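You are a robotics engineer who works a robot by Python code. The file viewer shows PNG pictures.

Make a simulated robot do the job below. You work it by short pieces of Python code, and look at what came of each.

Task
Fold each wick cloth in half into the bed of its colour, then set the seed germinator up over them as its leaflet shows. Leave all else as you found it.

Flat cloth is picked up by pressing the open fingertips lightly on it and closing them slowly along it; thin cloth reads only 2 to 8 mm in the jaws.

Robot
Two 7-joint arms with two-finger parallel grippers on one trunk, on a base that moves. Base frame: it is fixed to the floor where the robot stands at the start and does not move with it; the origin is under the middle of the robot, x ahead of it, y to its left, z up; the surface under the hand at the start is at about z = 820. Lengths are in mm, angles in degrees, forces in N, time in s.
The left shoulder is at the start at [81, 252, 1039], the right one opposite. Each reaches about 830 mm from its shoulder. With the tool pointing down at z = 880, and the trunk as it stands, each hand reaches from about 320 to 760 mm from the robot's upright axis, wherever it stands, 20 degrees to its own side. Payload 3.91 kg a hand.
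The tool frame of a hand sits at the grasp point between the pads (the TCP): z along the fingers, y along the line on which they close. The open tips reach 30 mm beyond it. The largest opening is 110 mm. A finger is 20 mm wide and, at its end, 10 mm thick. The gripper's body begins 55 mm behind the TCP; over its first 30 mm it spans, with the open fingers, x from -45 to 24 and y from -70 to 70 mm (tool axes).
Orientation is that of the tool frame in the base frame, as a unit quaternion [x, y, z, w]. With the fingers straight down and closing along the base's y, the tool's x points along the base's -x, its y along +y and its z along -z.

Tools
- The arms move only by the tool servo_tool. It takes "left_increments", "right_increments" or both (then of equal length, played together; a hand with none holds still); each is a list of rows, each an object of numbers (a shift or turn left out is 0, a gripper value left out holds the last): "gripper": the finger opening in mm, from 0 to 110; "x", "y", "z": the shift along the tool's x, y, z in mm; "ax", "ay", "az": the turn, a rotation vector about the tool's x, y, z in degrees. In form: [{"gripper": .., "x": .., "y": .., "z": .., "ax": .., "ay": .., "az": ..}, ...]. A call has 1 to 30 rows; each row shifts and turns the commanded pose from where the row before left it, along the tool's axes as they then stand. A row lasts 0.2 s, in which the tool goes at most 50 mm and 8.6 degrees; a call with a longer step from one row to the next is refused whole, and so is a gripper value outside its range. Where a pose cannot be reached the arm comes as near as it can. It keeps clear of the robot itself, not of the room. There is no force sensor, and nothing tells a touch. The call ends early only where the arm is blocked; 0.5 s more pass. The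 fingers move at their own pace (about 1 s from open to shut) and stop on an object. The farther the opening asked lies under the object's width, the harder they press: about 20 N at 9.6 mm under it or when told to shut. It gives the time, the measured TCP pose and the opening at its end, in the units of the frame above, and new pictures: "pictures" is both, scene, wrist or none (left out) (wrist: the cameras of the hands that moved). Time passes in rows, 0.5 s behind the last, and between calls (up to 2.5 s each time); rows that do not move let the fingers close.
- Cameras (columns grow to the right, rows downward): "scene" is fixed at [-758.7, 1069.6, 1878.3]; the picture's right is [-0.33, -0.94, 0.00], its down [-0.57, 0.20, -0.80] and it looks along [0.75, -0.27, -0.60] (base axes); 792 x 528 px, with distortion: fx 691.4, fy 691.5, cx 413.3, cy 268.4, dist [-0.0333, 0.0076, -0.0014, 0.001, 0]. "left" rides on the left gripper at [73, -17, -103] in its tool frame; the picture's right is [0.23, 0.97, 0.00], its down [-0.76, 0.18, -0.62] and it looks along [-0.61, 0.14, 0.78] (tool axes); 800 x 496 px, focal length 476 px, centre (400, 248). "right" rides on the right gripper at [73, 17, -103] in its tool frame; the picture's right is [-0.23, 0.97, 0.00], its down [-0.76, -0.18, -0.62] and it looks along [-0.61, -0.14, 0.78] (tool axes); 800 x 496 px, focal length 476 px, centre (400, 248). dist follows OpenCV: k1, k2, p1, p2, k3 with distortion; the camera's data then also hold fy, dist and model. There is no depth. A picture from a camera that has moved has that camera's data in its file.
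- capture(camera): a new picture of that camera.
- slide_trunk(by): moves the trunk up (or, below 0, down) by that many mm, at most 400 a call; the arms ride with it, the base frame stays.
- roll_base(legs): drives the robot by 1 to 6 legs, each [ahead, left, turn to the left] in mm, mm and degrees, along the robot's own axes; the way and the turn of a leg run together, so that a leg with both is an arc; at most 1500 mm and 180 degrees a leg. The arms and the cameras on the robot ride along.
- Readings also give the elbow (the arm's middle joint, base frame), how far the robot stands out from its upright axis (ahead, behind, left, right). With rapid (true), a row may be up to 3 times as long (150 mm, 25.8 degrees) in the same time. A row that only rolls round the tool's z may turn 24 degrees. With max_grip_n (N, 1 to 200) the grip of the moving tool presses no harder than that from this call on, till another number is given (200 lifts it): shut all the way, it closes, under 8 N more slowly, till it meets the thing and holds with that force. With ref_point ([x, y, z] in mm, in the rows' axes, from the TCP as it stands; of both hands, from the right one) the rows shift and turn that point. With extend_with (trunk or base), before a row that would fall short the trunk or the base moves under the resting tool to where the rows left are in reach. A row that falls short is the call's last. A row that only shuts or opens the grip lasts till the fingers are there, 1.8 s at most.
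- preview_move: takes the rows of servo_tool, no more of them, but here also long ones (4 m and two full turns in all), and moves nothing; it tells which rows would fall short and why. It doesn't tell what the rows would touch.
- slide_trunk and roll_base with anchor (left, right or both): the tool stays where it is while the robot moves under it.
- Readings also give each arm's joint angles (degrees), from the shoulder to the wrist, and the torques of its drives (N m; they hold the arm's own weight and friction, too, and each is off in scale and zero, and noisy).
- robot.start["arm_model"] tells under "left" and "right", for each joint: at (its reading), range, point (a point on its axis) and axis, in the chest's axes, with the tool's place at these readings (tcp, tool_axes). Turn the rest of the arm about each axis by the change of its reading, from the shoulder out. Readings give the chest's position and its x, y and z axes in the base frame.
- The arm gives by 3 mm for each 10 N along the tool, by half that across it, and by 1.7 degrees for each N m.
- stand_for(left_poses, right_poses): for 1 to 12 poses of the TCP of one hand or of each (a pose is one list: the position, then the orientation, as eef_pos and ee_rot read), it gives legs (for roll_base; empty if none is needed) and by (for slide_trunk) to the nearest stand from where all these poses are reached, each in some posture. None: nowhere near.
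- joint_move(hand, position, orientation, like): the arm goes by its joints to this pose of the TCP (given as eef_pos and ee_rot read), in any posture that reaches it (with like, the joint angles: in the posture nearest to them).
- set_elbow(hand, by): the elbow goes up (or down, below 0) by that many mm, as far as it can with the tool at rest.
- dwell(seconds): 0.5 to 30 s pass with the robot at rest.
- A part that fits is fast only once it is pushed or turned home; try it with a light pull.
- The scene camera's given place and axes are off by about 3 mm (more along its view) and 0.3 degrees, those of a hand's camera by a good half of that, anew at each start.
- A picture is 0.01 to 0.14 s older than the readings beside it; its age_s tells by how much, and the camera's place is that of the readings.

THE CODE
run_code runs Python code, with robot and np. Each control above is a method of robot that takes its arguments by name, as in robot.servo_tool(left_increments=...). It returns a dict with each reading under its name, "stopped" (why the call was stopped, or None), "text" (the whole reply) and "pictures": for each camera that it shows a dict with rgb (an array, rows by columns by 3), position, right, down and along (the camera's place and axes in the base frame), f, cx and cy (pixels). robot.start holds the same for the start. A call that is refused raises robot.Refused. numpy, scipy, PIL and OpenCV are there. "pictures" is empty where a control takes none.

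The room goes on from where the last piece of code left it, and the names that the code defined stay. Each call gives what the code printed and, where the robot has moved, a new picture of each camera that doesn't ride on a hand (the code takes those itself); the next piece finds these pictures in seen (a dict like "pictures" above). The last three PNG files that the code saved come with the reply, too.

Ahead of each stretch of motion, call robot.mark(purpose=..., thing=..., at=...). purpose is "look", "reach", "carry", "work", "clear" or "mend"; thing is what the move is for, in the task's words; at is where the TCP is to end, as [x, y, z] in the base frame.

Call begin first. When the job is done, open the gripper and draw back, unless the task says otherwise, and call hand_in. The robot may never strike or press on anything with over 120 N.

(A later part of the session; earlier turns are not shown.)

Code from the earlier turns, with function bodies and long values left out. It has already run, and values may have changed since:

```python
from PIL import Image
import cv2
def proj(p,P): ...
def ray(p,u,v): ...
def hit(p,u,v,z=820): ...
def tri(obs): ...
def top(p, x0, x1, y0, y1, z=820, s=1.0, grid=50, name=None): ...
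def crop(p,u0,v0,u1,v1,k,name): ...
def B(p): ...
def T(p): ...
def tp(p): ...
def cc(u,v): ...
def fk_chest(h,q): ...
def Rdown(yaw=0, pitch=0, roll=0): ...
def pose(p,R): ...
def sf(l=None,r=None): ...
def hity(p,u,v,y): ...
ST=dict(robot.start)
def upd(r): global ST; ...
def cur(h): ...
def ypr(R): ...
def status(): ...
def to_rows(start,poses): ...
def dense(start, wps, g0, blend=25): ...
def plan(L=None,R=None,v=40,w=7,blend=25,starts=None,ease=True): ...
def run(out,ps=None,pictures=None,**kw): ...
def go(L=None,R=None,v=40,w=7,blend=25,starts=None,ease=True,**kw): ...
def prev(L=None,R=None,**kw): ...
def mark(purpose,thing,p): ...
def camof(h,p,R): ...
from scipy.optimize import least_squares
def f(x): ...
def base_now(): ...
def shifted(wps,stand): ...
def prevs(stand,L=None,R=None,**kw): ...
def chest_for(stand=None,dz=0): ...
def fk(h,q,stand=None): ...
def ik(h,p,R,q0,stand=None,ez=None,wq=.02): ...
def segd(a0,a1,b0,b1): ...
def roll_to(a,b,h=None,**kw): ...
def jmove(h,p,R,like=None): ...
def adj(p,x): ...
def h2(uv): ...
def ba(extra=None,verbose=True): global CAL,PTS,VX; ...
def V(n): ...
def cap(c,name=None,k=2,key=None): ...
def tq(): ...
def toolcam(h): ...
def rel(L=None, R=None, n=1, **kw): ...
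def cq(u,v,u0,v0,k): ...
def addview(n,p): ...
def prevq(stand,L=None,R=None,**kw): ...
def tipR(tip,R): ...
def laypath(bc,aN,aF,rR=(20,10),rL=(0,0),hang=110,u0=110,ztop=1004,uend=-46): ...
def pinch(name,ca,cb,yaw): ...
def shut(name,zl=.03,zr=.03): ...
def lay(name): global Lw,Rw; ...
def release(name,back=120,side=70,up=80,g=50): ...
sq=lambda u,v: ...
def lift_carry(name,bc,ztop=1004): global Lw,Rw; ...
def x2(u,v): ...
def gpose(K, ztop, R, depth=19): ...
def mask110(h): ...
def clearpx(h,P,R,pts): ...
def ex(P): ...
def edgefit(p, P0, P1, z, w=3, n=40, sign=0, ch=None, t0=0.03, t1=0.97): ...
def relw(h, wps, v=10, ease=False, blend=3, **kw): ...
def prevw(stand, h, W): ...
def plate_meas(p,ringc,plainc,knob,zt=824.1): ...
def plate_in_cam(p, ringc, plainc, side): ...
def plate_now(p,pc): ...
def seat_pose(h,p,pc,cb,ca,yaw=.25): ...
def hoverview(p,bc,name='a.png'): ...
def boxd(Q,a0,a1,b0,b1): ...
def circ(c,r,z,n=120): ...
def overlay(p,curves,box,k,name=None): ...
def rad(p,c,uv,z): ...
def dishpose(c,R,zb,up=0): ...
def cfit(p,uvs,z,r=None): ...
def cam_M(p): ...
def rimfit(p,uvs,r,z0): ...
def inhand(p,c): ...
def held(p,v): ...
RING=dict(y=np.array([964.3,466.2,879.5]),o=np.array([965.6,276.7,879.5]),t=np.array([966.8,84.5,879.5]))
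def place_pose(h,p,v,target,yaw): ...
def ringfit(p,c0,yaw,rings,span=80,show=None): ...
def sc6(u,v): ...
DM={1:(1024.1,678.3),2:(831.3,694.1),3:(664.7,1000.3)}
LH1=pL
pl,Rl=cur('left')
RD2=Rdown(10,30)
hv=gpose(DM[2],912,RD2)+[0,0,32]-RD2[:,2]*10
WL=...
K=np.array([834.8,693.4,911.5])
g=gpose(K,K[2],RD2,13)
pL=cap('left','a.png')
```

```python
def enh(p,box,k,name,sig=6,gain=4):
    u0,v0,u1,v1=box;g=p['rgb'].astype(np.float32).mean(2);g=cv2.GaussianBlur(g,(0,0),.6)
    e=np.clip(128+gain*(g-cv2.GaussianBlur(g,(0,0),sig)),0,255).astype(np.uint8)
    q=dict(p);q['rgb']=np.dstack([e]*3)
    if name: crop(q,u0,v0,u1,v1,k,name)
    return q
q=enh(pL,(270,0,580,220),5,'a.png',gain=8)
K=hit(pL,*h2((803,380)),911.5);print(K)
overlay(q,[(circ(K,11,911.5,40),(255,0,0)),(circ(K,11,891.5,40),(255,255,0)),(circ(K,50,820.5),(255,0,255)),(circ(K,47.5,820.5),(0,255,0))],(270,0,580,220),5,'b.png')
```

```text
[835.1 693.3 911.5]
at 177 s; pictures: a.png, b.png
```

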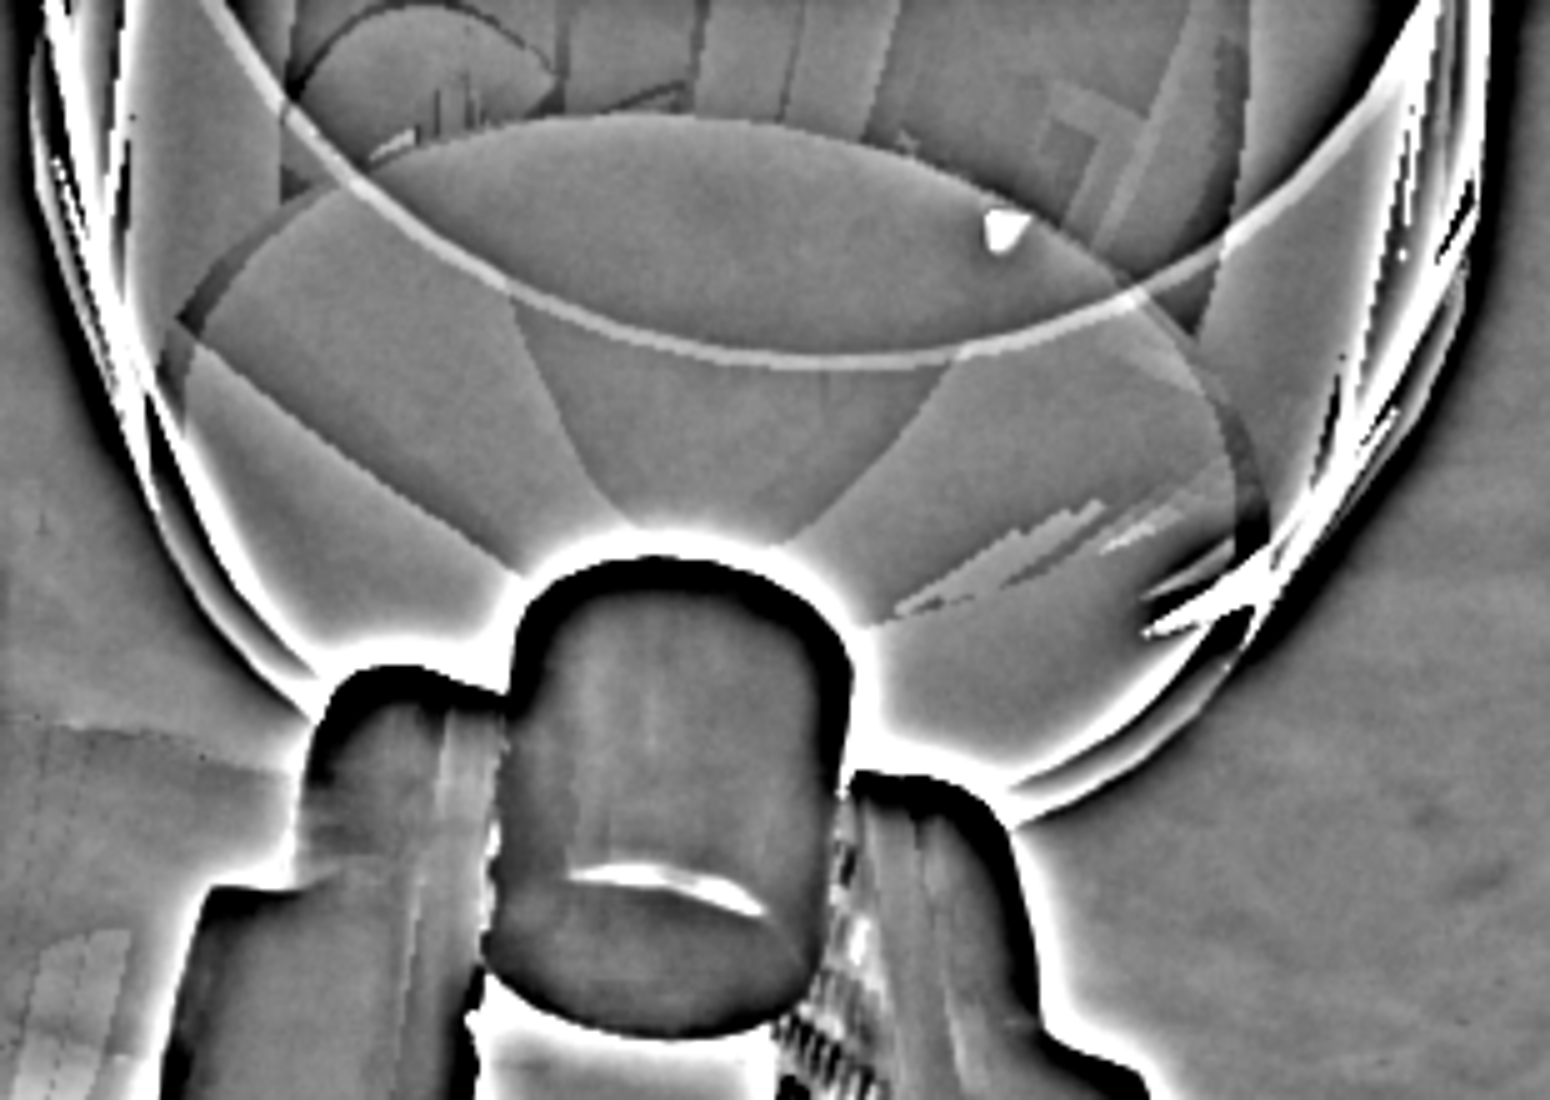

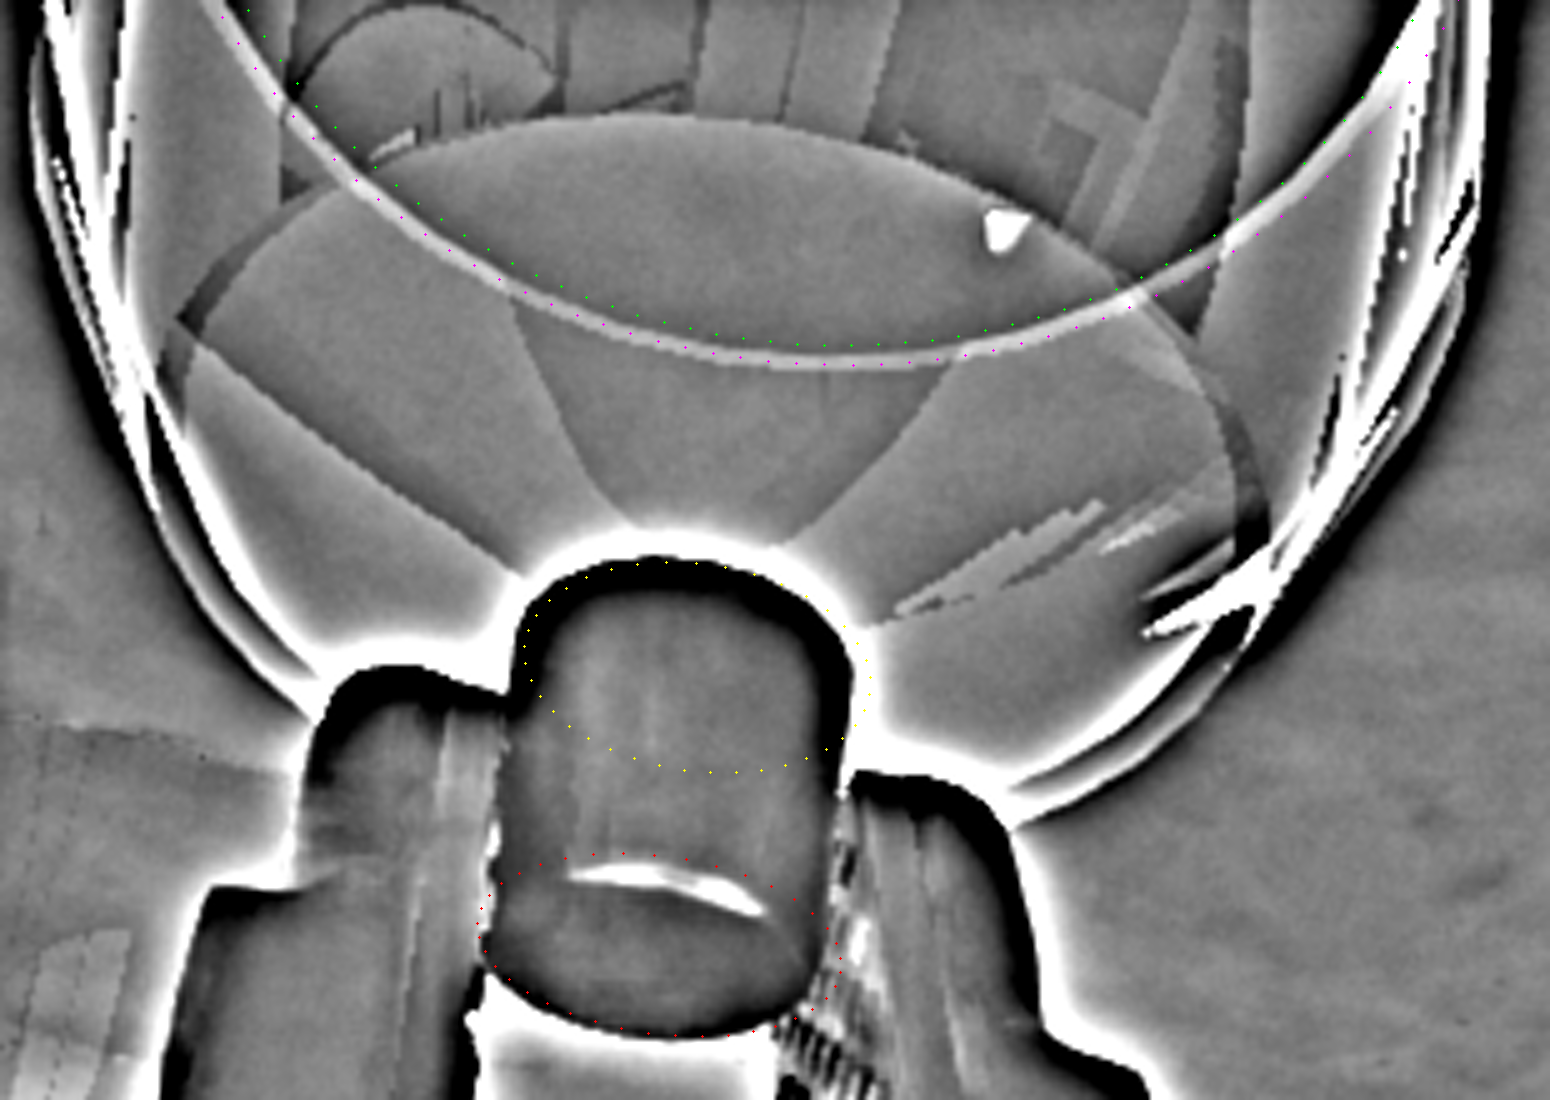

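```python
def bandfit(p,c0,yaw,r=49.,span=70,freez=False,freer=False,rng=3.5):
    g=cv2.GaussianBlur(p['rgb'].astype(np.float32).mean(2),(0,0),.5);c=np.array(c0,float);rr=r
    for it in range(3):
        obs=[]
        for t in np.radians(np.linspace(-span,span,57)+yaw):
            s=np.arange(-rng-3,rng+3.01,.1);Q=np.c_[c[0]+(rr+s)*np.cos(t),c[1]+(rr+s)*np.sin(t),np.full(len(s),c[2])]
            uv=proj(p,Q).astype(np.float32)
            if uv.min()<1: continue
            pr=cv2.remap(g,uv[None,:,0],uv[None,:,1],cv2.INTER_CUBIC)[0]
            cs=np.r_[0,np.cumsum(pr)];I=np.arange(30,len(s)-30)
            if it: I=I[abs(s[I])<1.5]
            m=(cs[I+8]-cs[I-7])/15;a=(cs[I-12]-cs[I-24])/12;b=(cs[I+25]-cs[I+13])/12
            sc=m-(a+b)/2;i=sc.argmax()
            if 0<i<len(I)-1: obs.append(uv[I[i]])
        def f(x): return [np.linalg.norm(hit(p,*uv,x[2] if freez else c0[2])[:2]-x[:2])-(x[3] if freer else r) for uv in obs]
        s=least_squares(f,[*c,rr],loss='cauchy',f_scale=.3);c=s.x[:3];rr=s.x[3] if freer else r
        if not freez: c[2]=c0[2]
    print('band',c,'r',round(rr,2),'n',len(obs),'med',np.median(np.abs(s.fun)).round(2));return c
c1=bandfit(pL,[835.3,692.8,820.5],10,freer=True)
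c2=bandfit(pL,[835.3,692.8,820.5],10,freez=True)
c3=bandfit(pL,[835.3,692.8,820.5],10)
overlay(q,[(circ(c3,50,820.5),(255,0,255)),(circ(c3,48,820.5),(0,255,0))],(270,0,580,120),5,'b.png')
```

```text
band [836.6 693.  820.5] r 48.64 n 52 med 0.1
band [837.4 693.3 819.4] r 49.0 n 52 med 0.09
band [836.2 692.9 820.5] r 49.0 n 52 med 0.1
at 177 s; pictures: b.png
```

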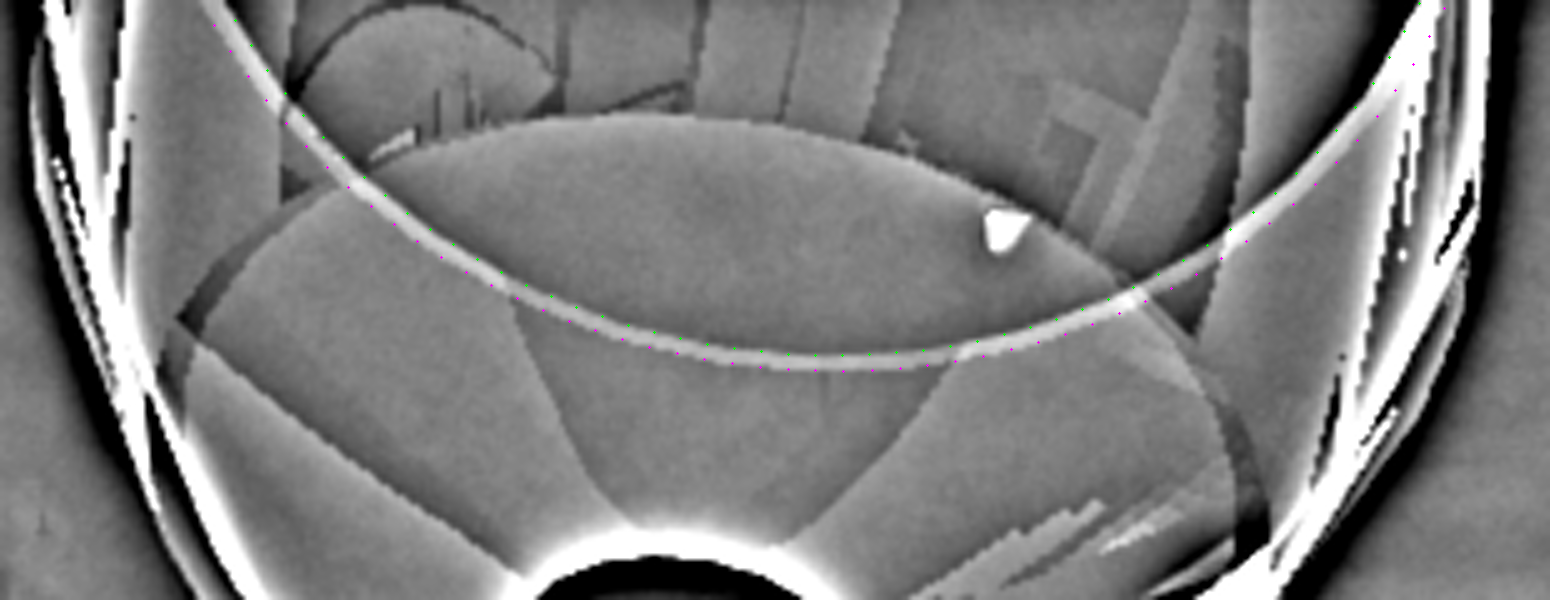

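```python
VD=inhand(pL,np.array([836.8,693.1,820.]));print(VD)
RING['t']=np.array([966.2,83.0,879.5])
Pt,Rt=place_pose('left',pL,VD,np.array(RING['t']),-26);print(Pt)
pl,Rl=cur('left')
WL=[(pl+[0,0,45],Rl),(pl+[8,-20,122],Rl),(np.array([905,330,1052.]),Rdown(-12,30)),(Pt+[0,8,62],Rt),(Pt+[0,0,35],Rt),(Pt+[0,0,12],Rt)]
t=prevq((*base_now()[0],base_now()[1]),L=WL,v=36);print(t)
if 'every row' in t:
    mark('carry','dome',Pt)
    go(L=WL,v=36,blend=22);status()
    pL=cap('left','a.png')
    q=enh(pL,(230,0,620,220),4,'b.png',gain=5)
    print(held(pL,VD))
```

```text
[  10.7 -101.3  178.7]
[955.9  88.2 985.8]
23 rows: every row is in reach
left [955.1  88.  996.3] ypr [-26.   30.1  -0.4] open 20.4 q [130.2  -2.1 -76.6  57.   72.3 -79.1  33.2] elb [ 694.3  371.7 1086.1]
right [ 694.2 -450.9 1018.5] ypr [-15.2  14.7   0.3] open 45.5 q [ 116.5   92.9  -54.4   94.9   88.7 -104.2   16.7] elb [ 377.2 -425.3 1058.1]
base [287.6 163.1] rel head 0.1 chest [ 349.3  160.8 1050.2] trunk [-300.0, 214.0] t 181.7 stopped None
[963.8  82.1 890. ]
at 182 s; pictures: scene, a.png, b.png
```

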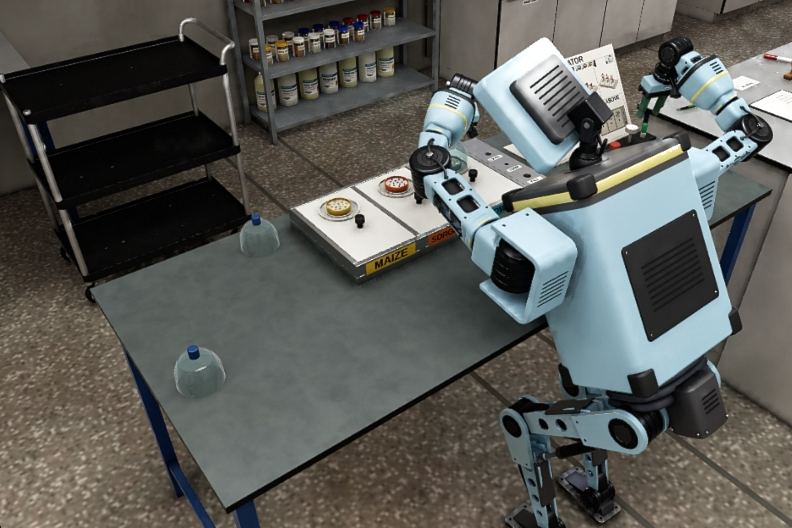

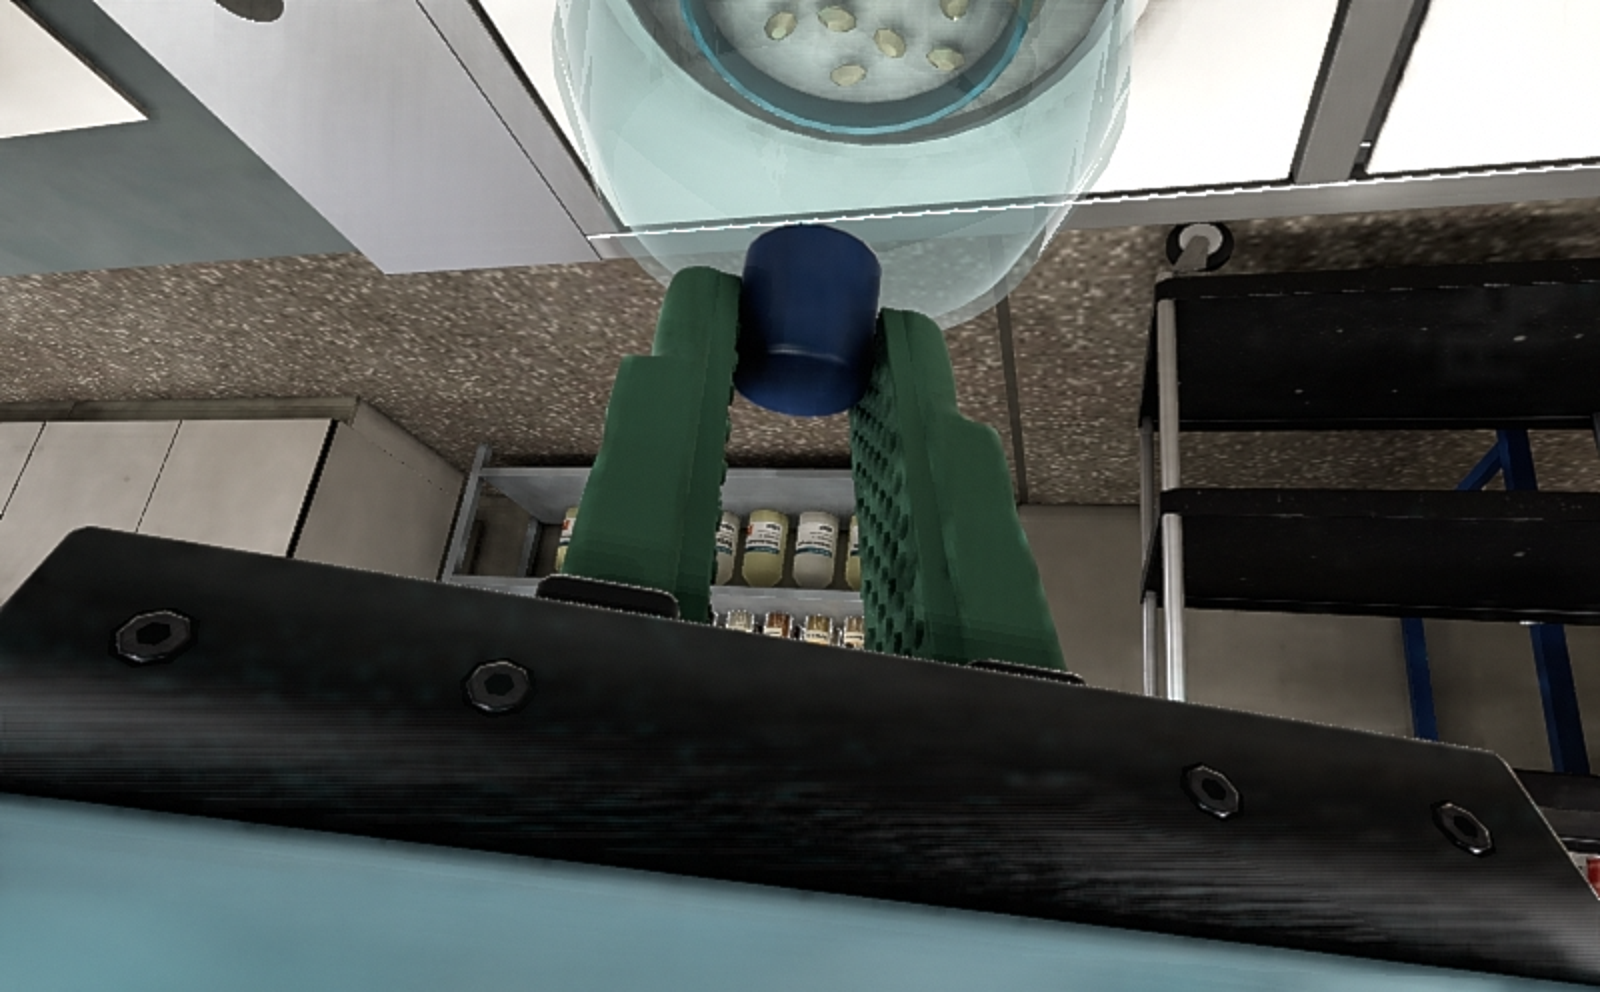

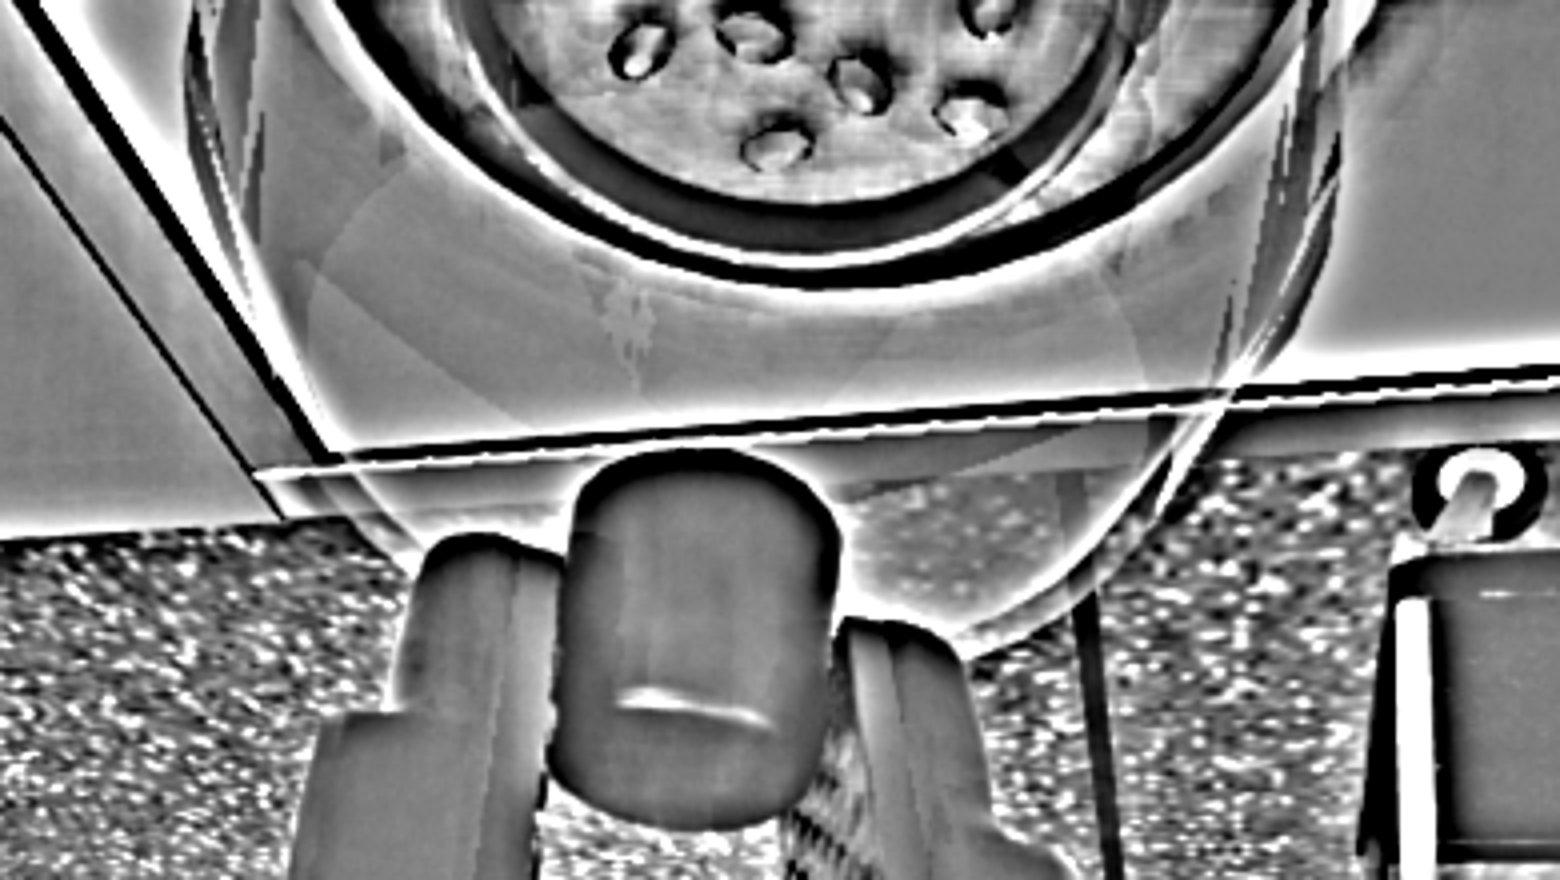

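```python
cr=ringfit(pL,RING['t'],-26+180,[(51.5,6)],span=75)
hd=held(pL,VD);print('ring-dome',cr-hd)
print('dish',rimfit(pL,[(682,3),(700,50),(760,108),(850,134),(940,121),(1000,76),(1030,15)],33,899.5))
overlay(pL,[(circ(cr,51.5,cr[2]+6),(255,0,0)),(circ(hd,48,hd[2]),(0,160,0)),(circ(hd,50,hd[2]),(0,0,255))],(290,0,570,100),6,'a.png')
crop(pL,290,0,570,100,6,'c.png')
A=top(LH1,960,1070,-40,200,879.5,5,0);Bv=top(pL,960,1070,-40,200,879.5,5,0)
Image.fromarray(np.vstack([A,Bv])).save('b.png')
```

```text
ring [966.   82.4 879.5] n 36 med 0.09
ring-dome [  2.2   0.3 -10.5]
dish (array([967.7,  81.2, 898.4]), np.float64(0.3326235688392529))
at 182 s; pictures: a.png, c.png, b.png
```

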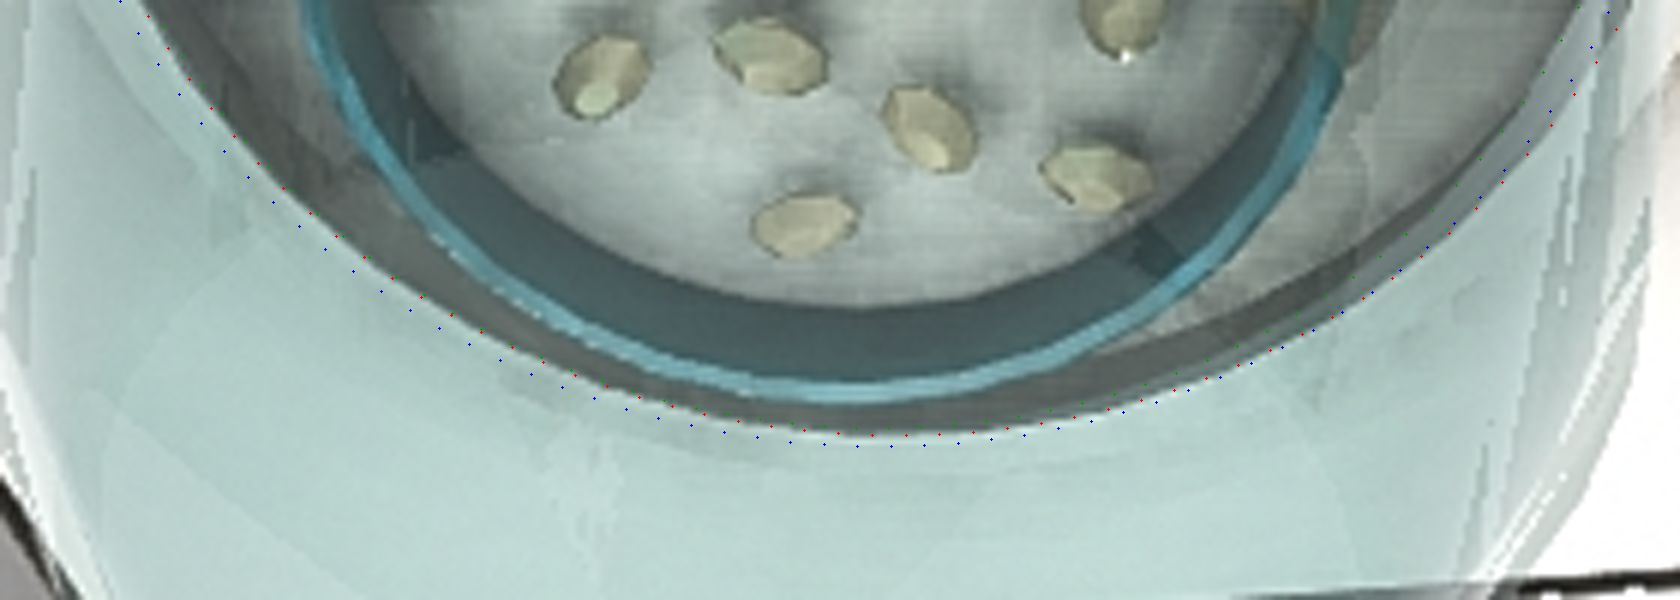

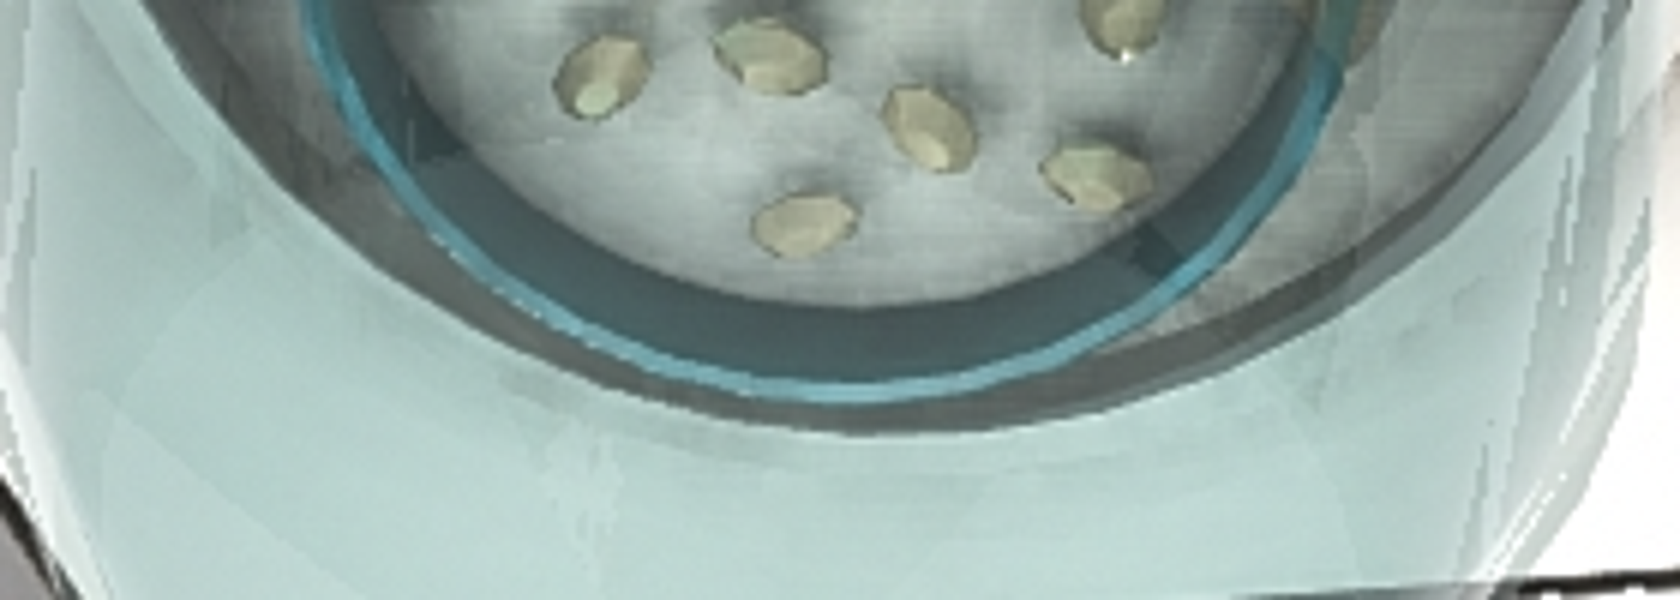

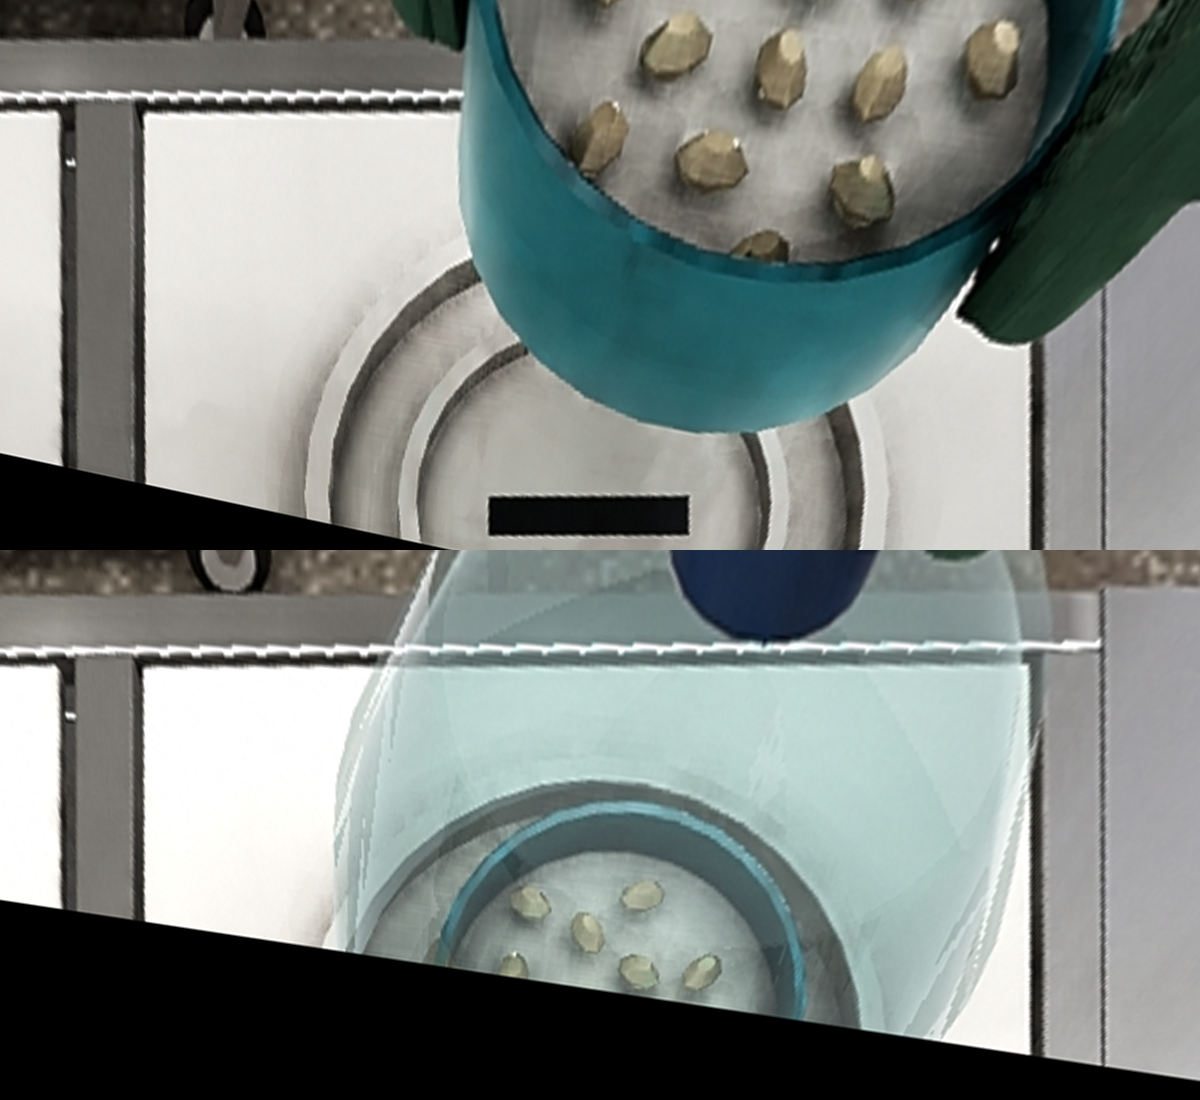

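```python
d=cr-hd
relw('left',[((d[0],d[1],-2),0),((d[0],d[1],d[2]-.8),0)],v=3.3,blend=.5)
status()
pL=cap('left','a.png')
cr=ringfit(pL,RING['t'],-26+180,[(51.5,6)],span=75)
hd=held(pL,VD);print('ring-dome',cr-hd)
overlay(pL,[(circ(cr,51.5,cr[2]+6),(255,0,0)),(circ(hd,48,hd[2]),(0,160,0)),(circ(hd,50,hd[2]),(0,0,255))],(270,0,590,130),5,'b.png')
```

```text
left [958.   89.6 987. ] ypr [-26.1  30.1  -0.5] open 20.4 q [129.2  -1.9 -76.8  57.3  71.7 -78.3  33.2] elb [ 694.9  372.7 1078.1]
right [ 694.1 -450.9 1018.5] ypr [-15.2  14.7   0.3] open 45.5 q [ 116.5   92.9  -54.4   94.9   88.7 -104.2   16.7] elb [ 377.5 -424.4 1053.7]
base [287.6 163.1] rel head 0.1 chest [ 349.4  160.9 1050.2] trunk [-300.0, 214.0] t 182.7 stopped None
ring [965.3  82.5 878.9] n 38 med 0.1
ring-dome [-0.3 -0.9 -0.1]
at 183 s; pictures: scene, a.png, b.png
```

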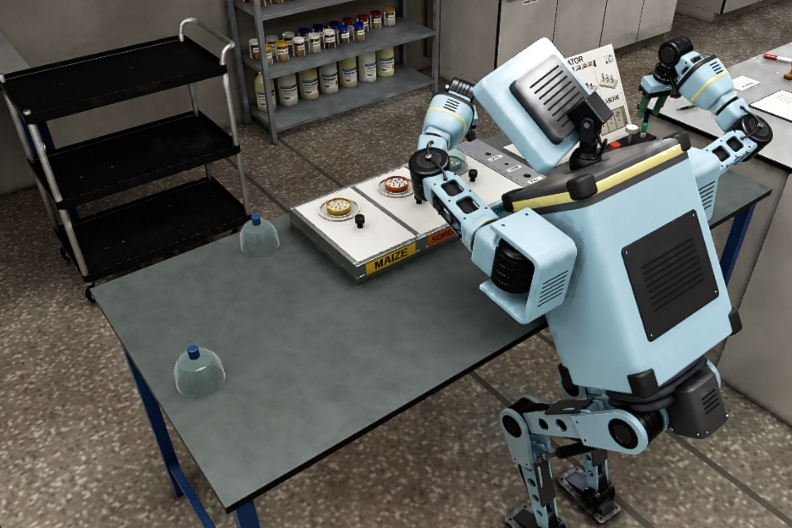

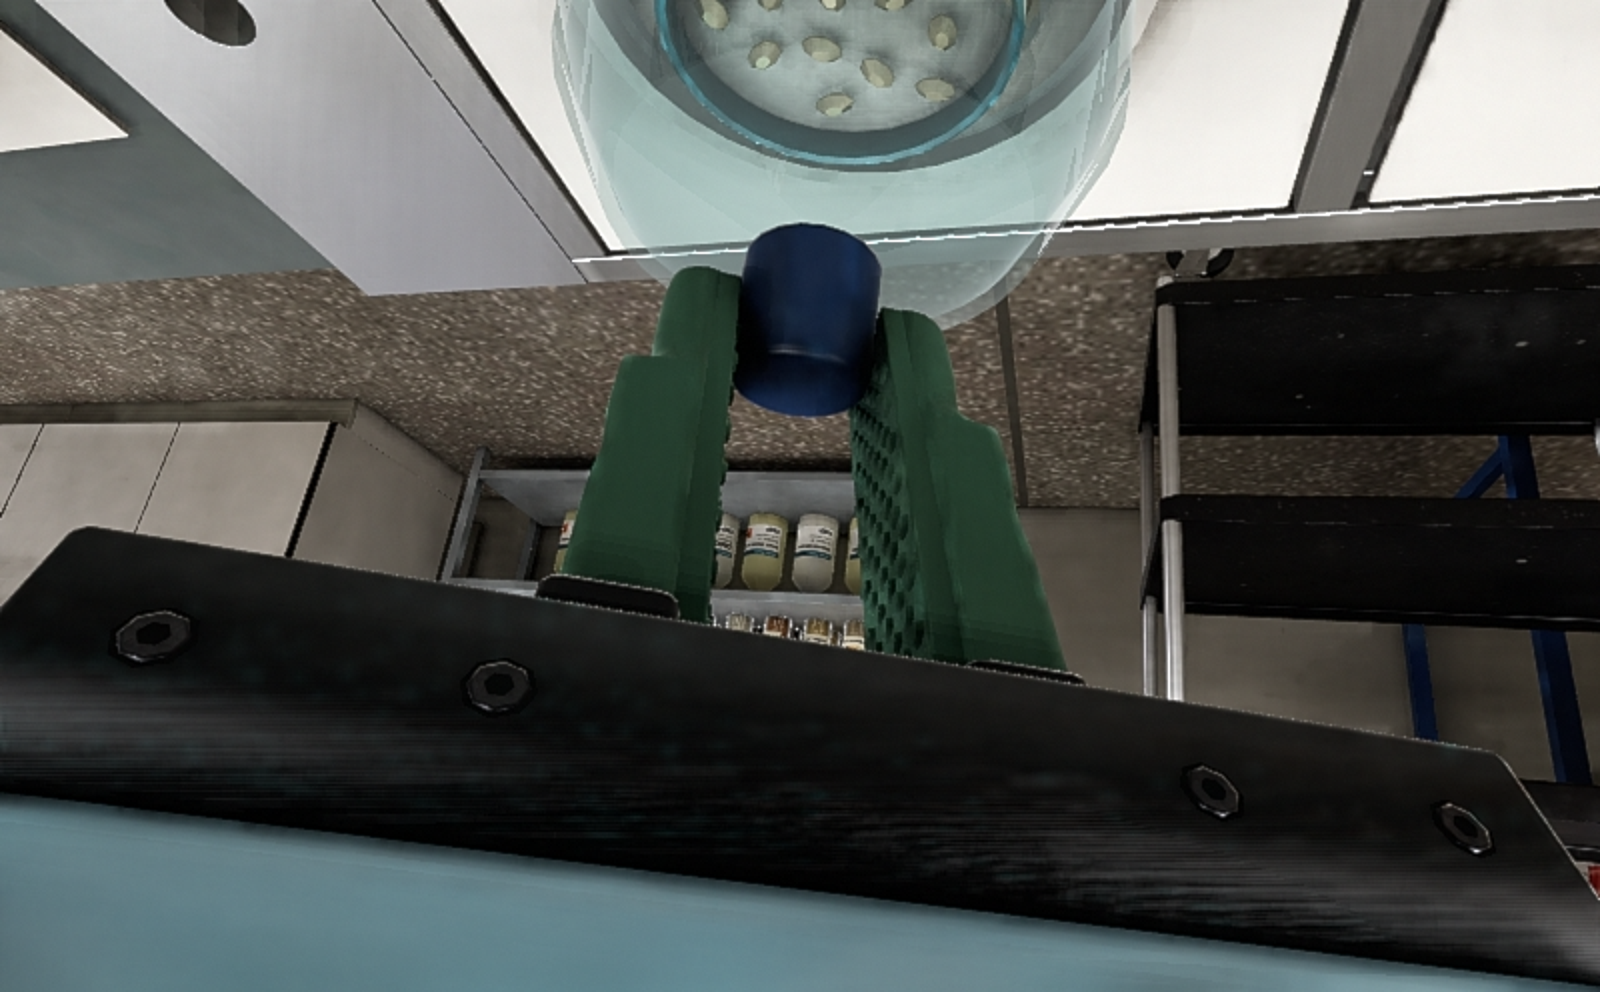

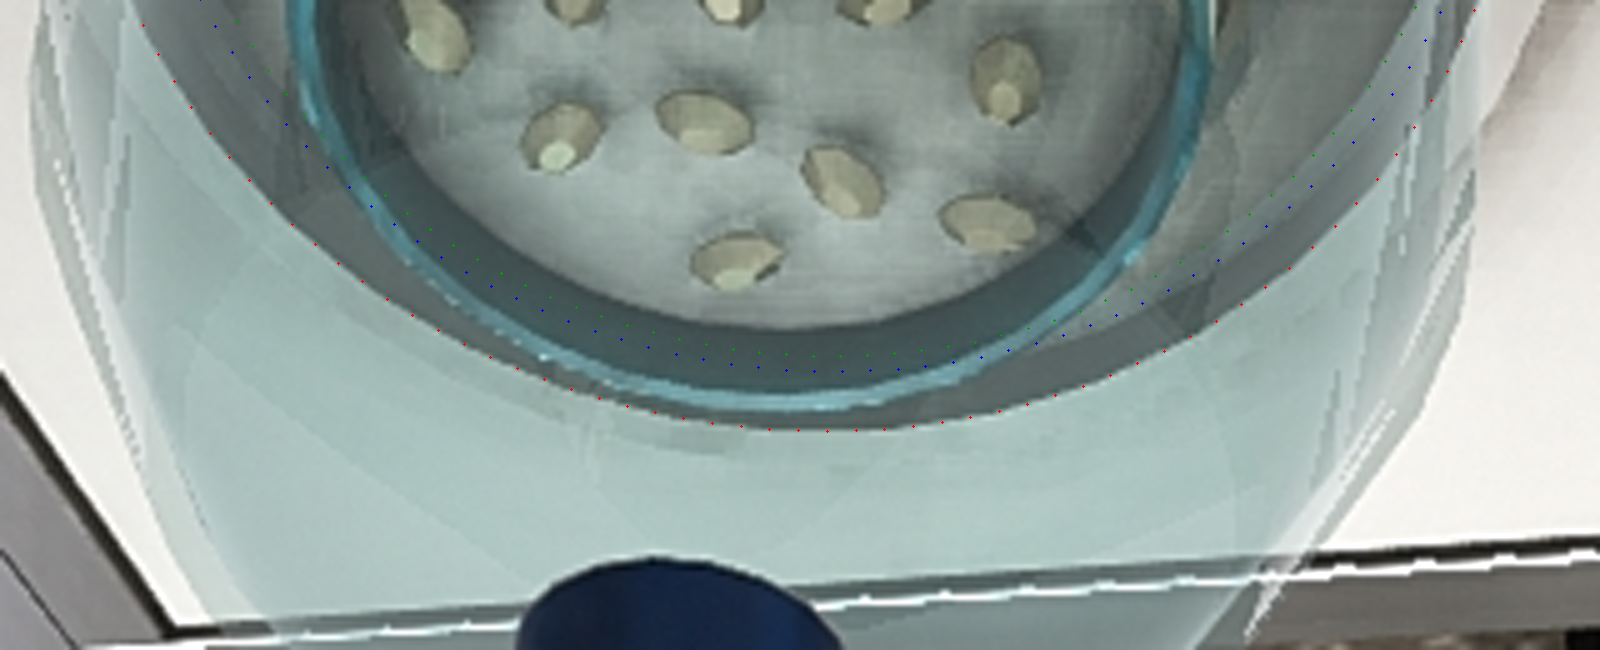

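```python
pl,Rl=cur('left')
RD1=Rdown(18,30);K1=np.array([1027.,677.5])
hv=gpose(K1,911.5,RD1,13)+[0,0,27]-RD1[:,2]*10;print(hv)
WL=[(pl+[-2,1,22],Rl,40),(pl+[-10,35,48],Rl,44),(np.array([985,520,1005.]),Rdown(5,30),46),(hv+[-6,-25,25],RD1,46),(hv,RD1,46)]
t=prevq((*base_now()[0],base_now()[1]),L=WL);print(t)
mark('clear','dome',pl+[0,0,28])
run(dict(left_increments=[dict(gripper=40)]))
pL=cap('left','b.png');print(ST['left_opening'])
if ST['left_opening']>34 and 'every row' in t:
    mark('reach','dome',hv)
    go(L=WL);status()
    pL=cap('left','a.png')
```

```text
[1011.3  672.4  960.1]
18 rows: every row is in reach
40.5
left [1010.5  671.4  964.2] ypr [18.  30.   0.3] open 45.5 q [126.7  44.9 -75.4  48.9  69.7 -76.2  20.9] elb [ 622.   625.7 1061.7]
right [ 694.1 -451.  1018.5] ypr [-15.2  14.7   0.3] open 45.5 q [ 116.6   92.8  -54.3   94.9   88.7 -104.4   16.7] elb [ 377.8 -427.6 1052.4]
base [287.6 163.1] rel head 0.1 chest [ 347.8  162.  1049.4] trunk [-300.0, 214.0] t 187.3 stopped None
at 187 s; pictures: scene, b.png, a.png
```

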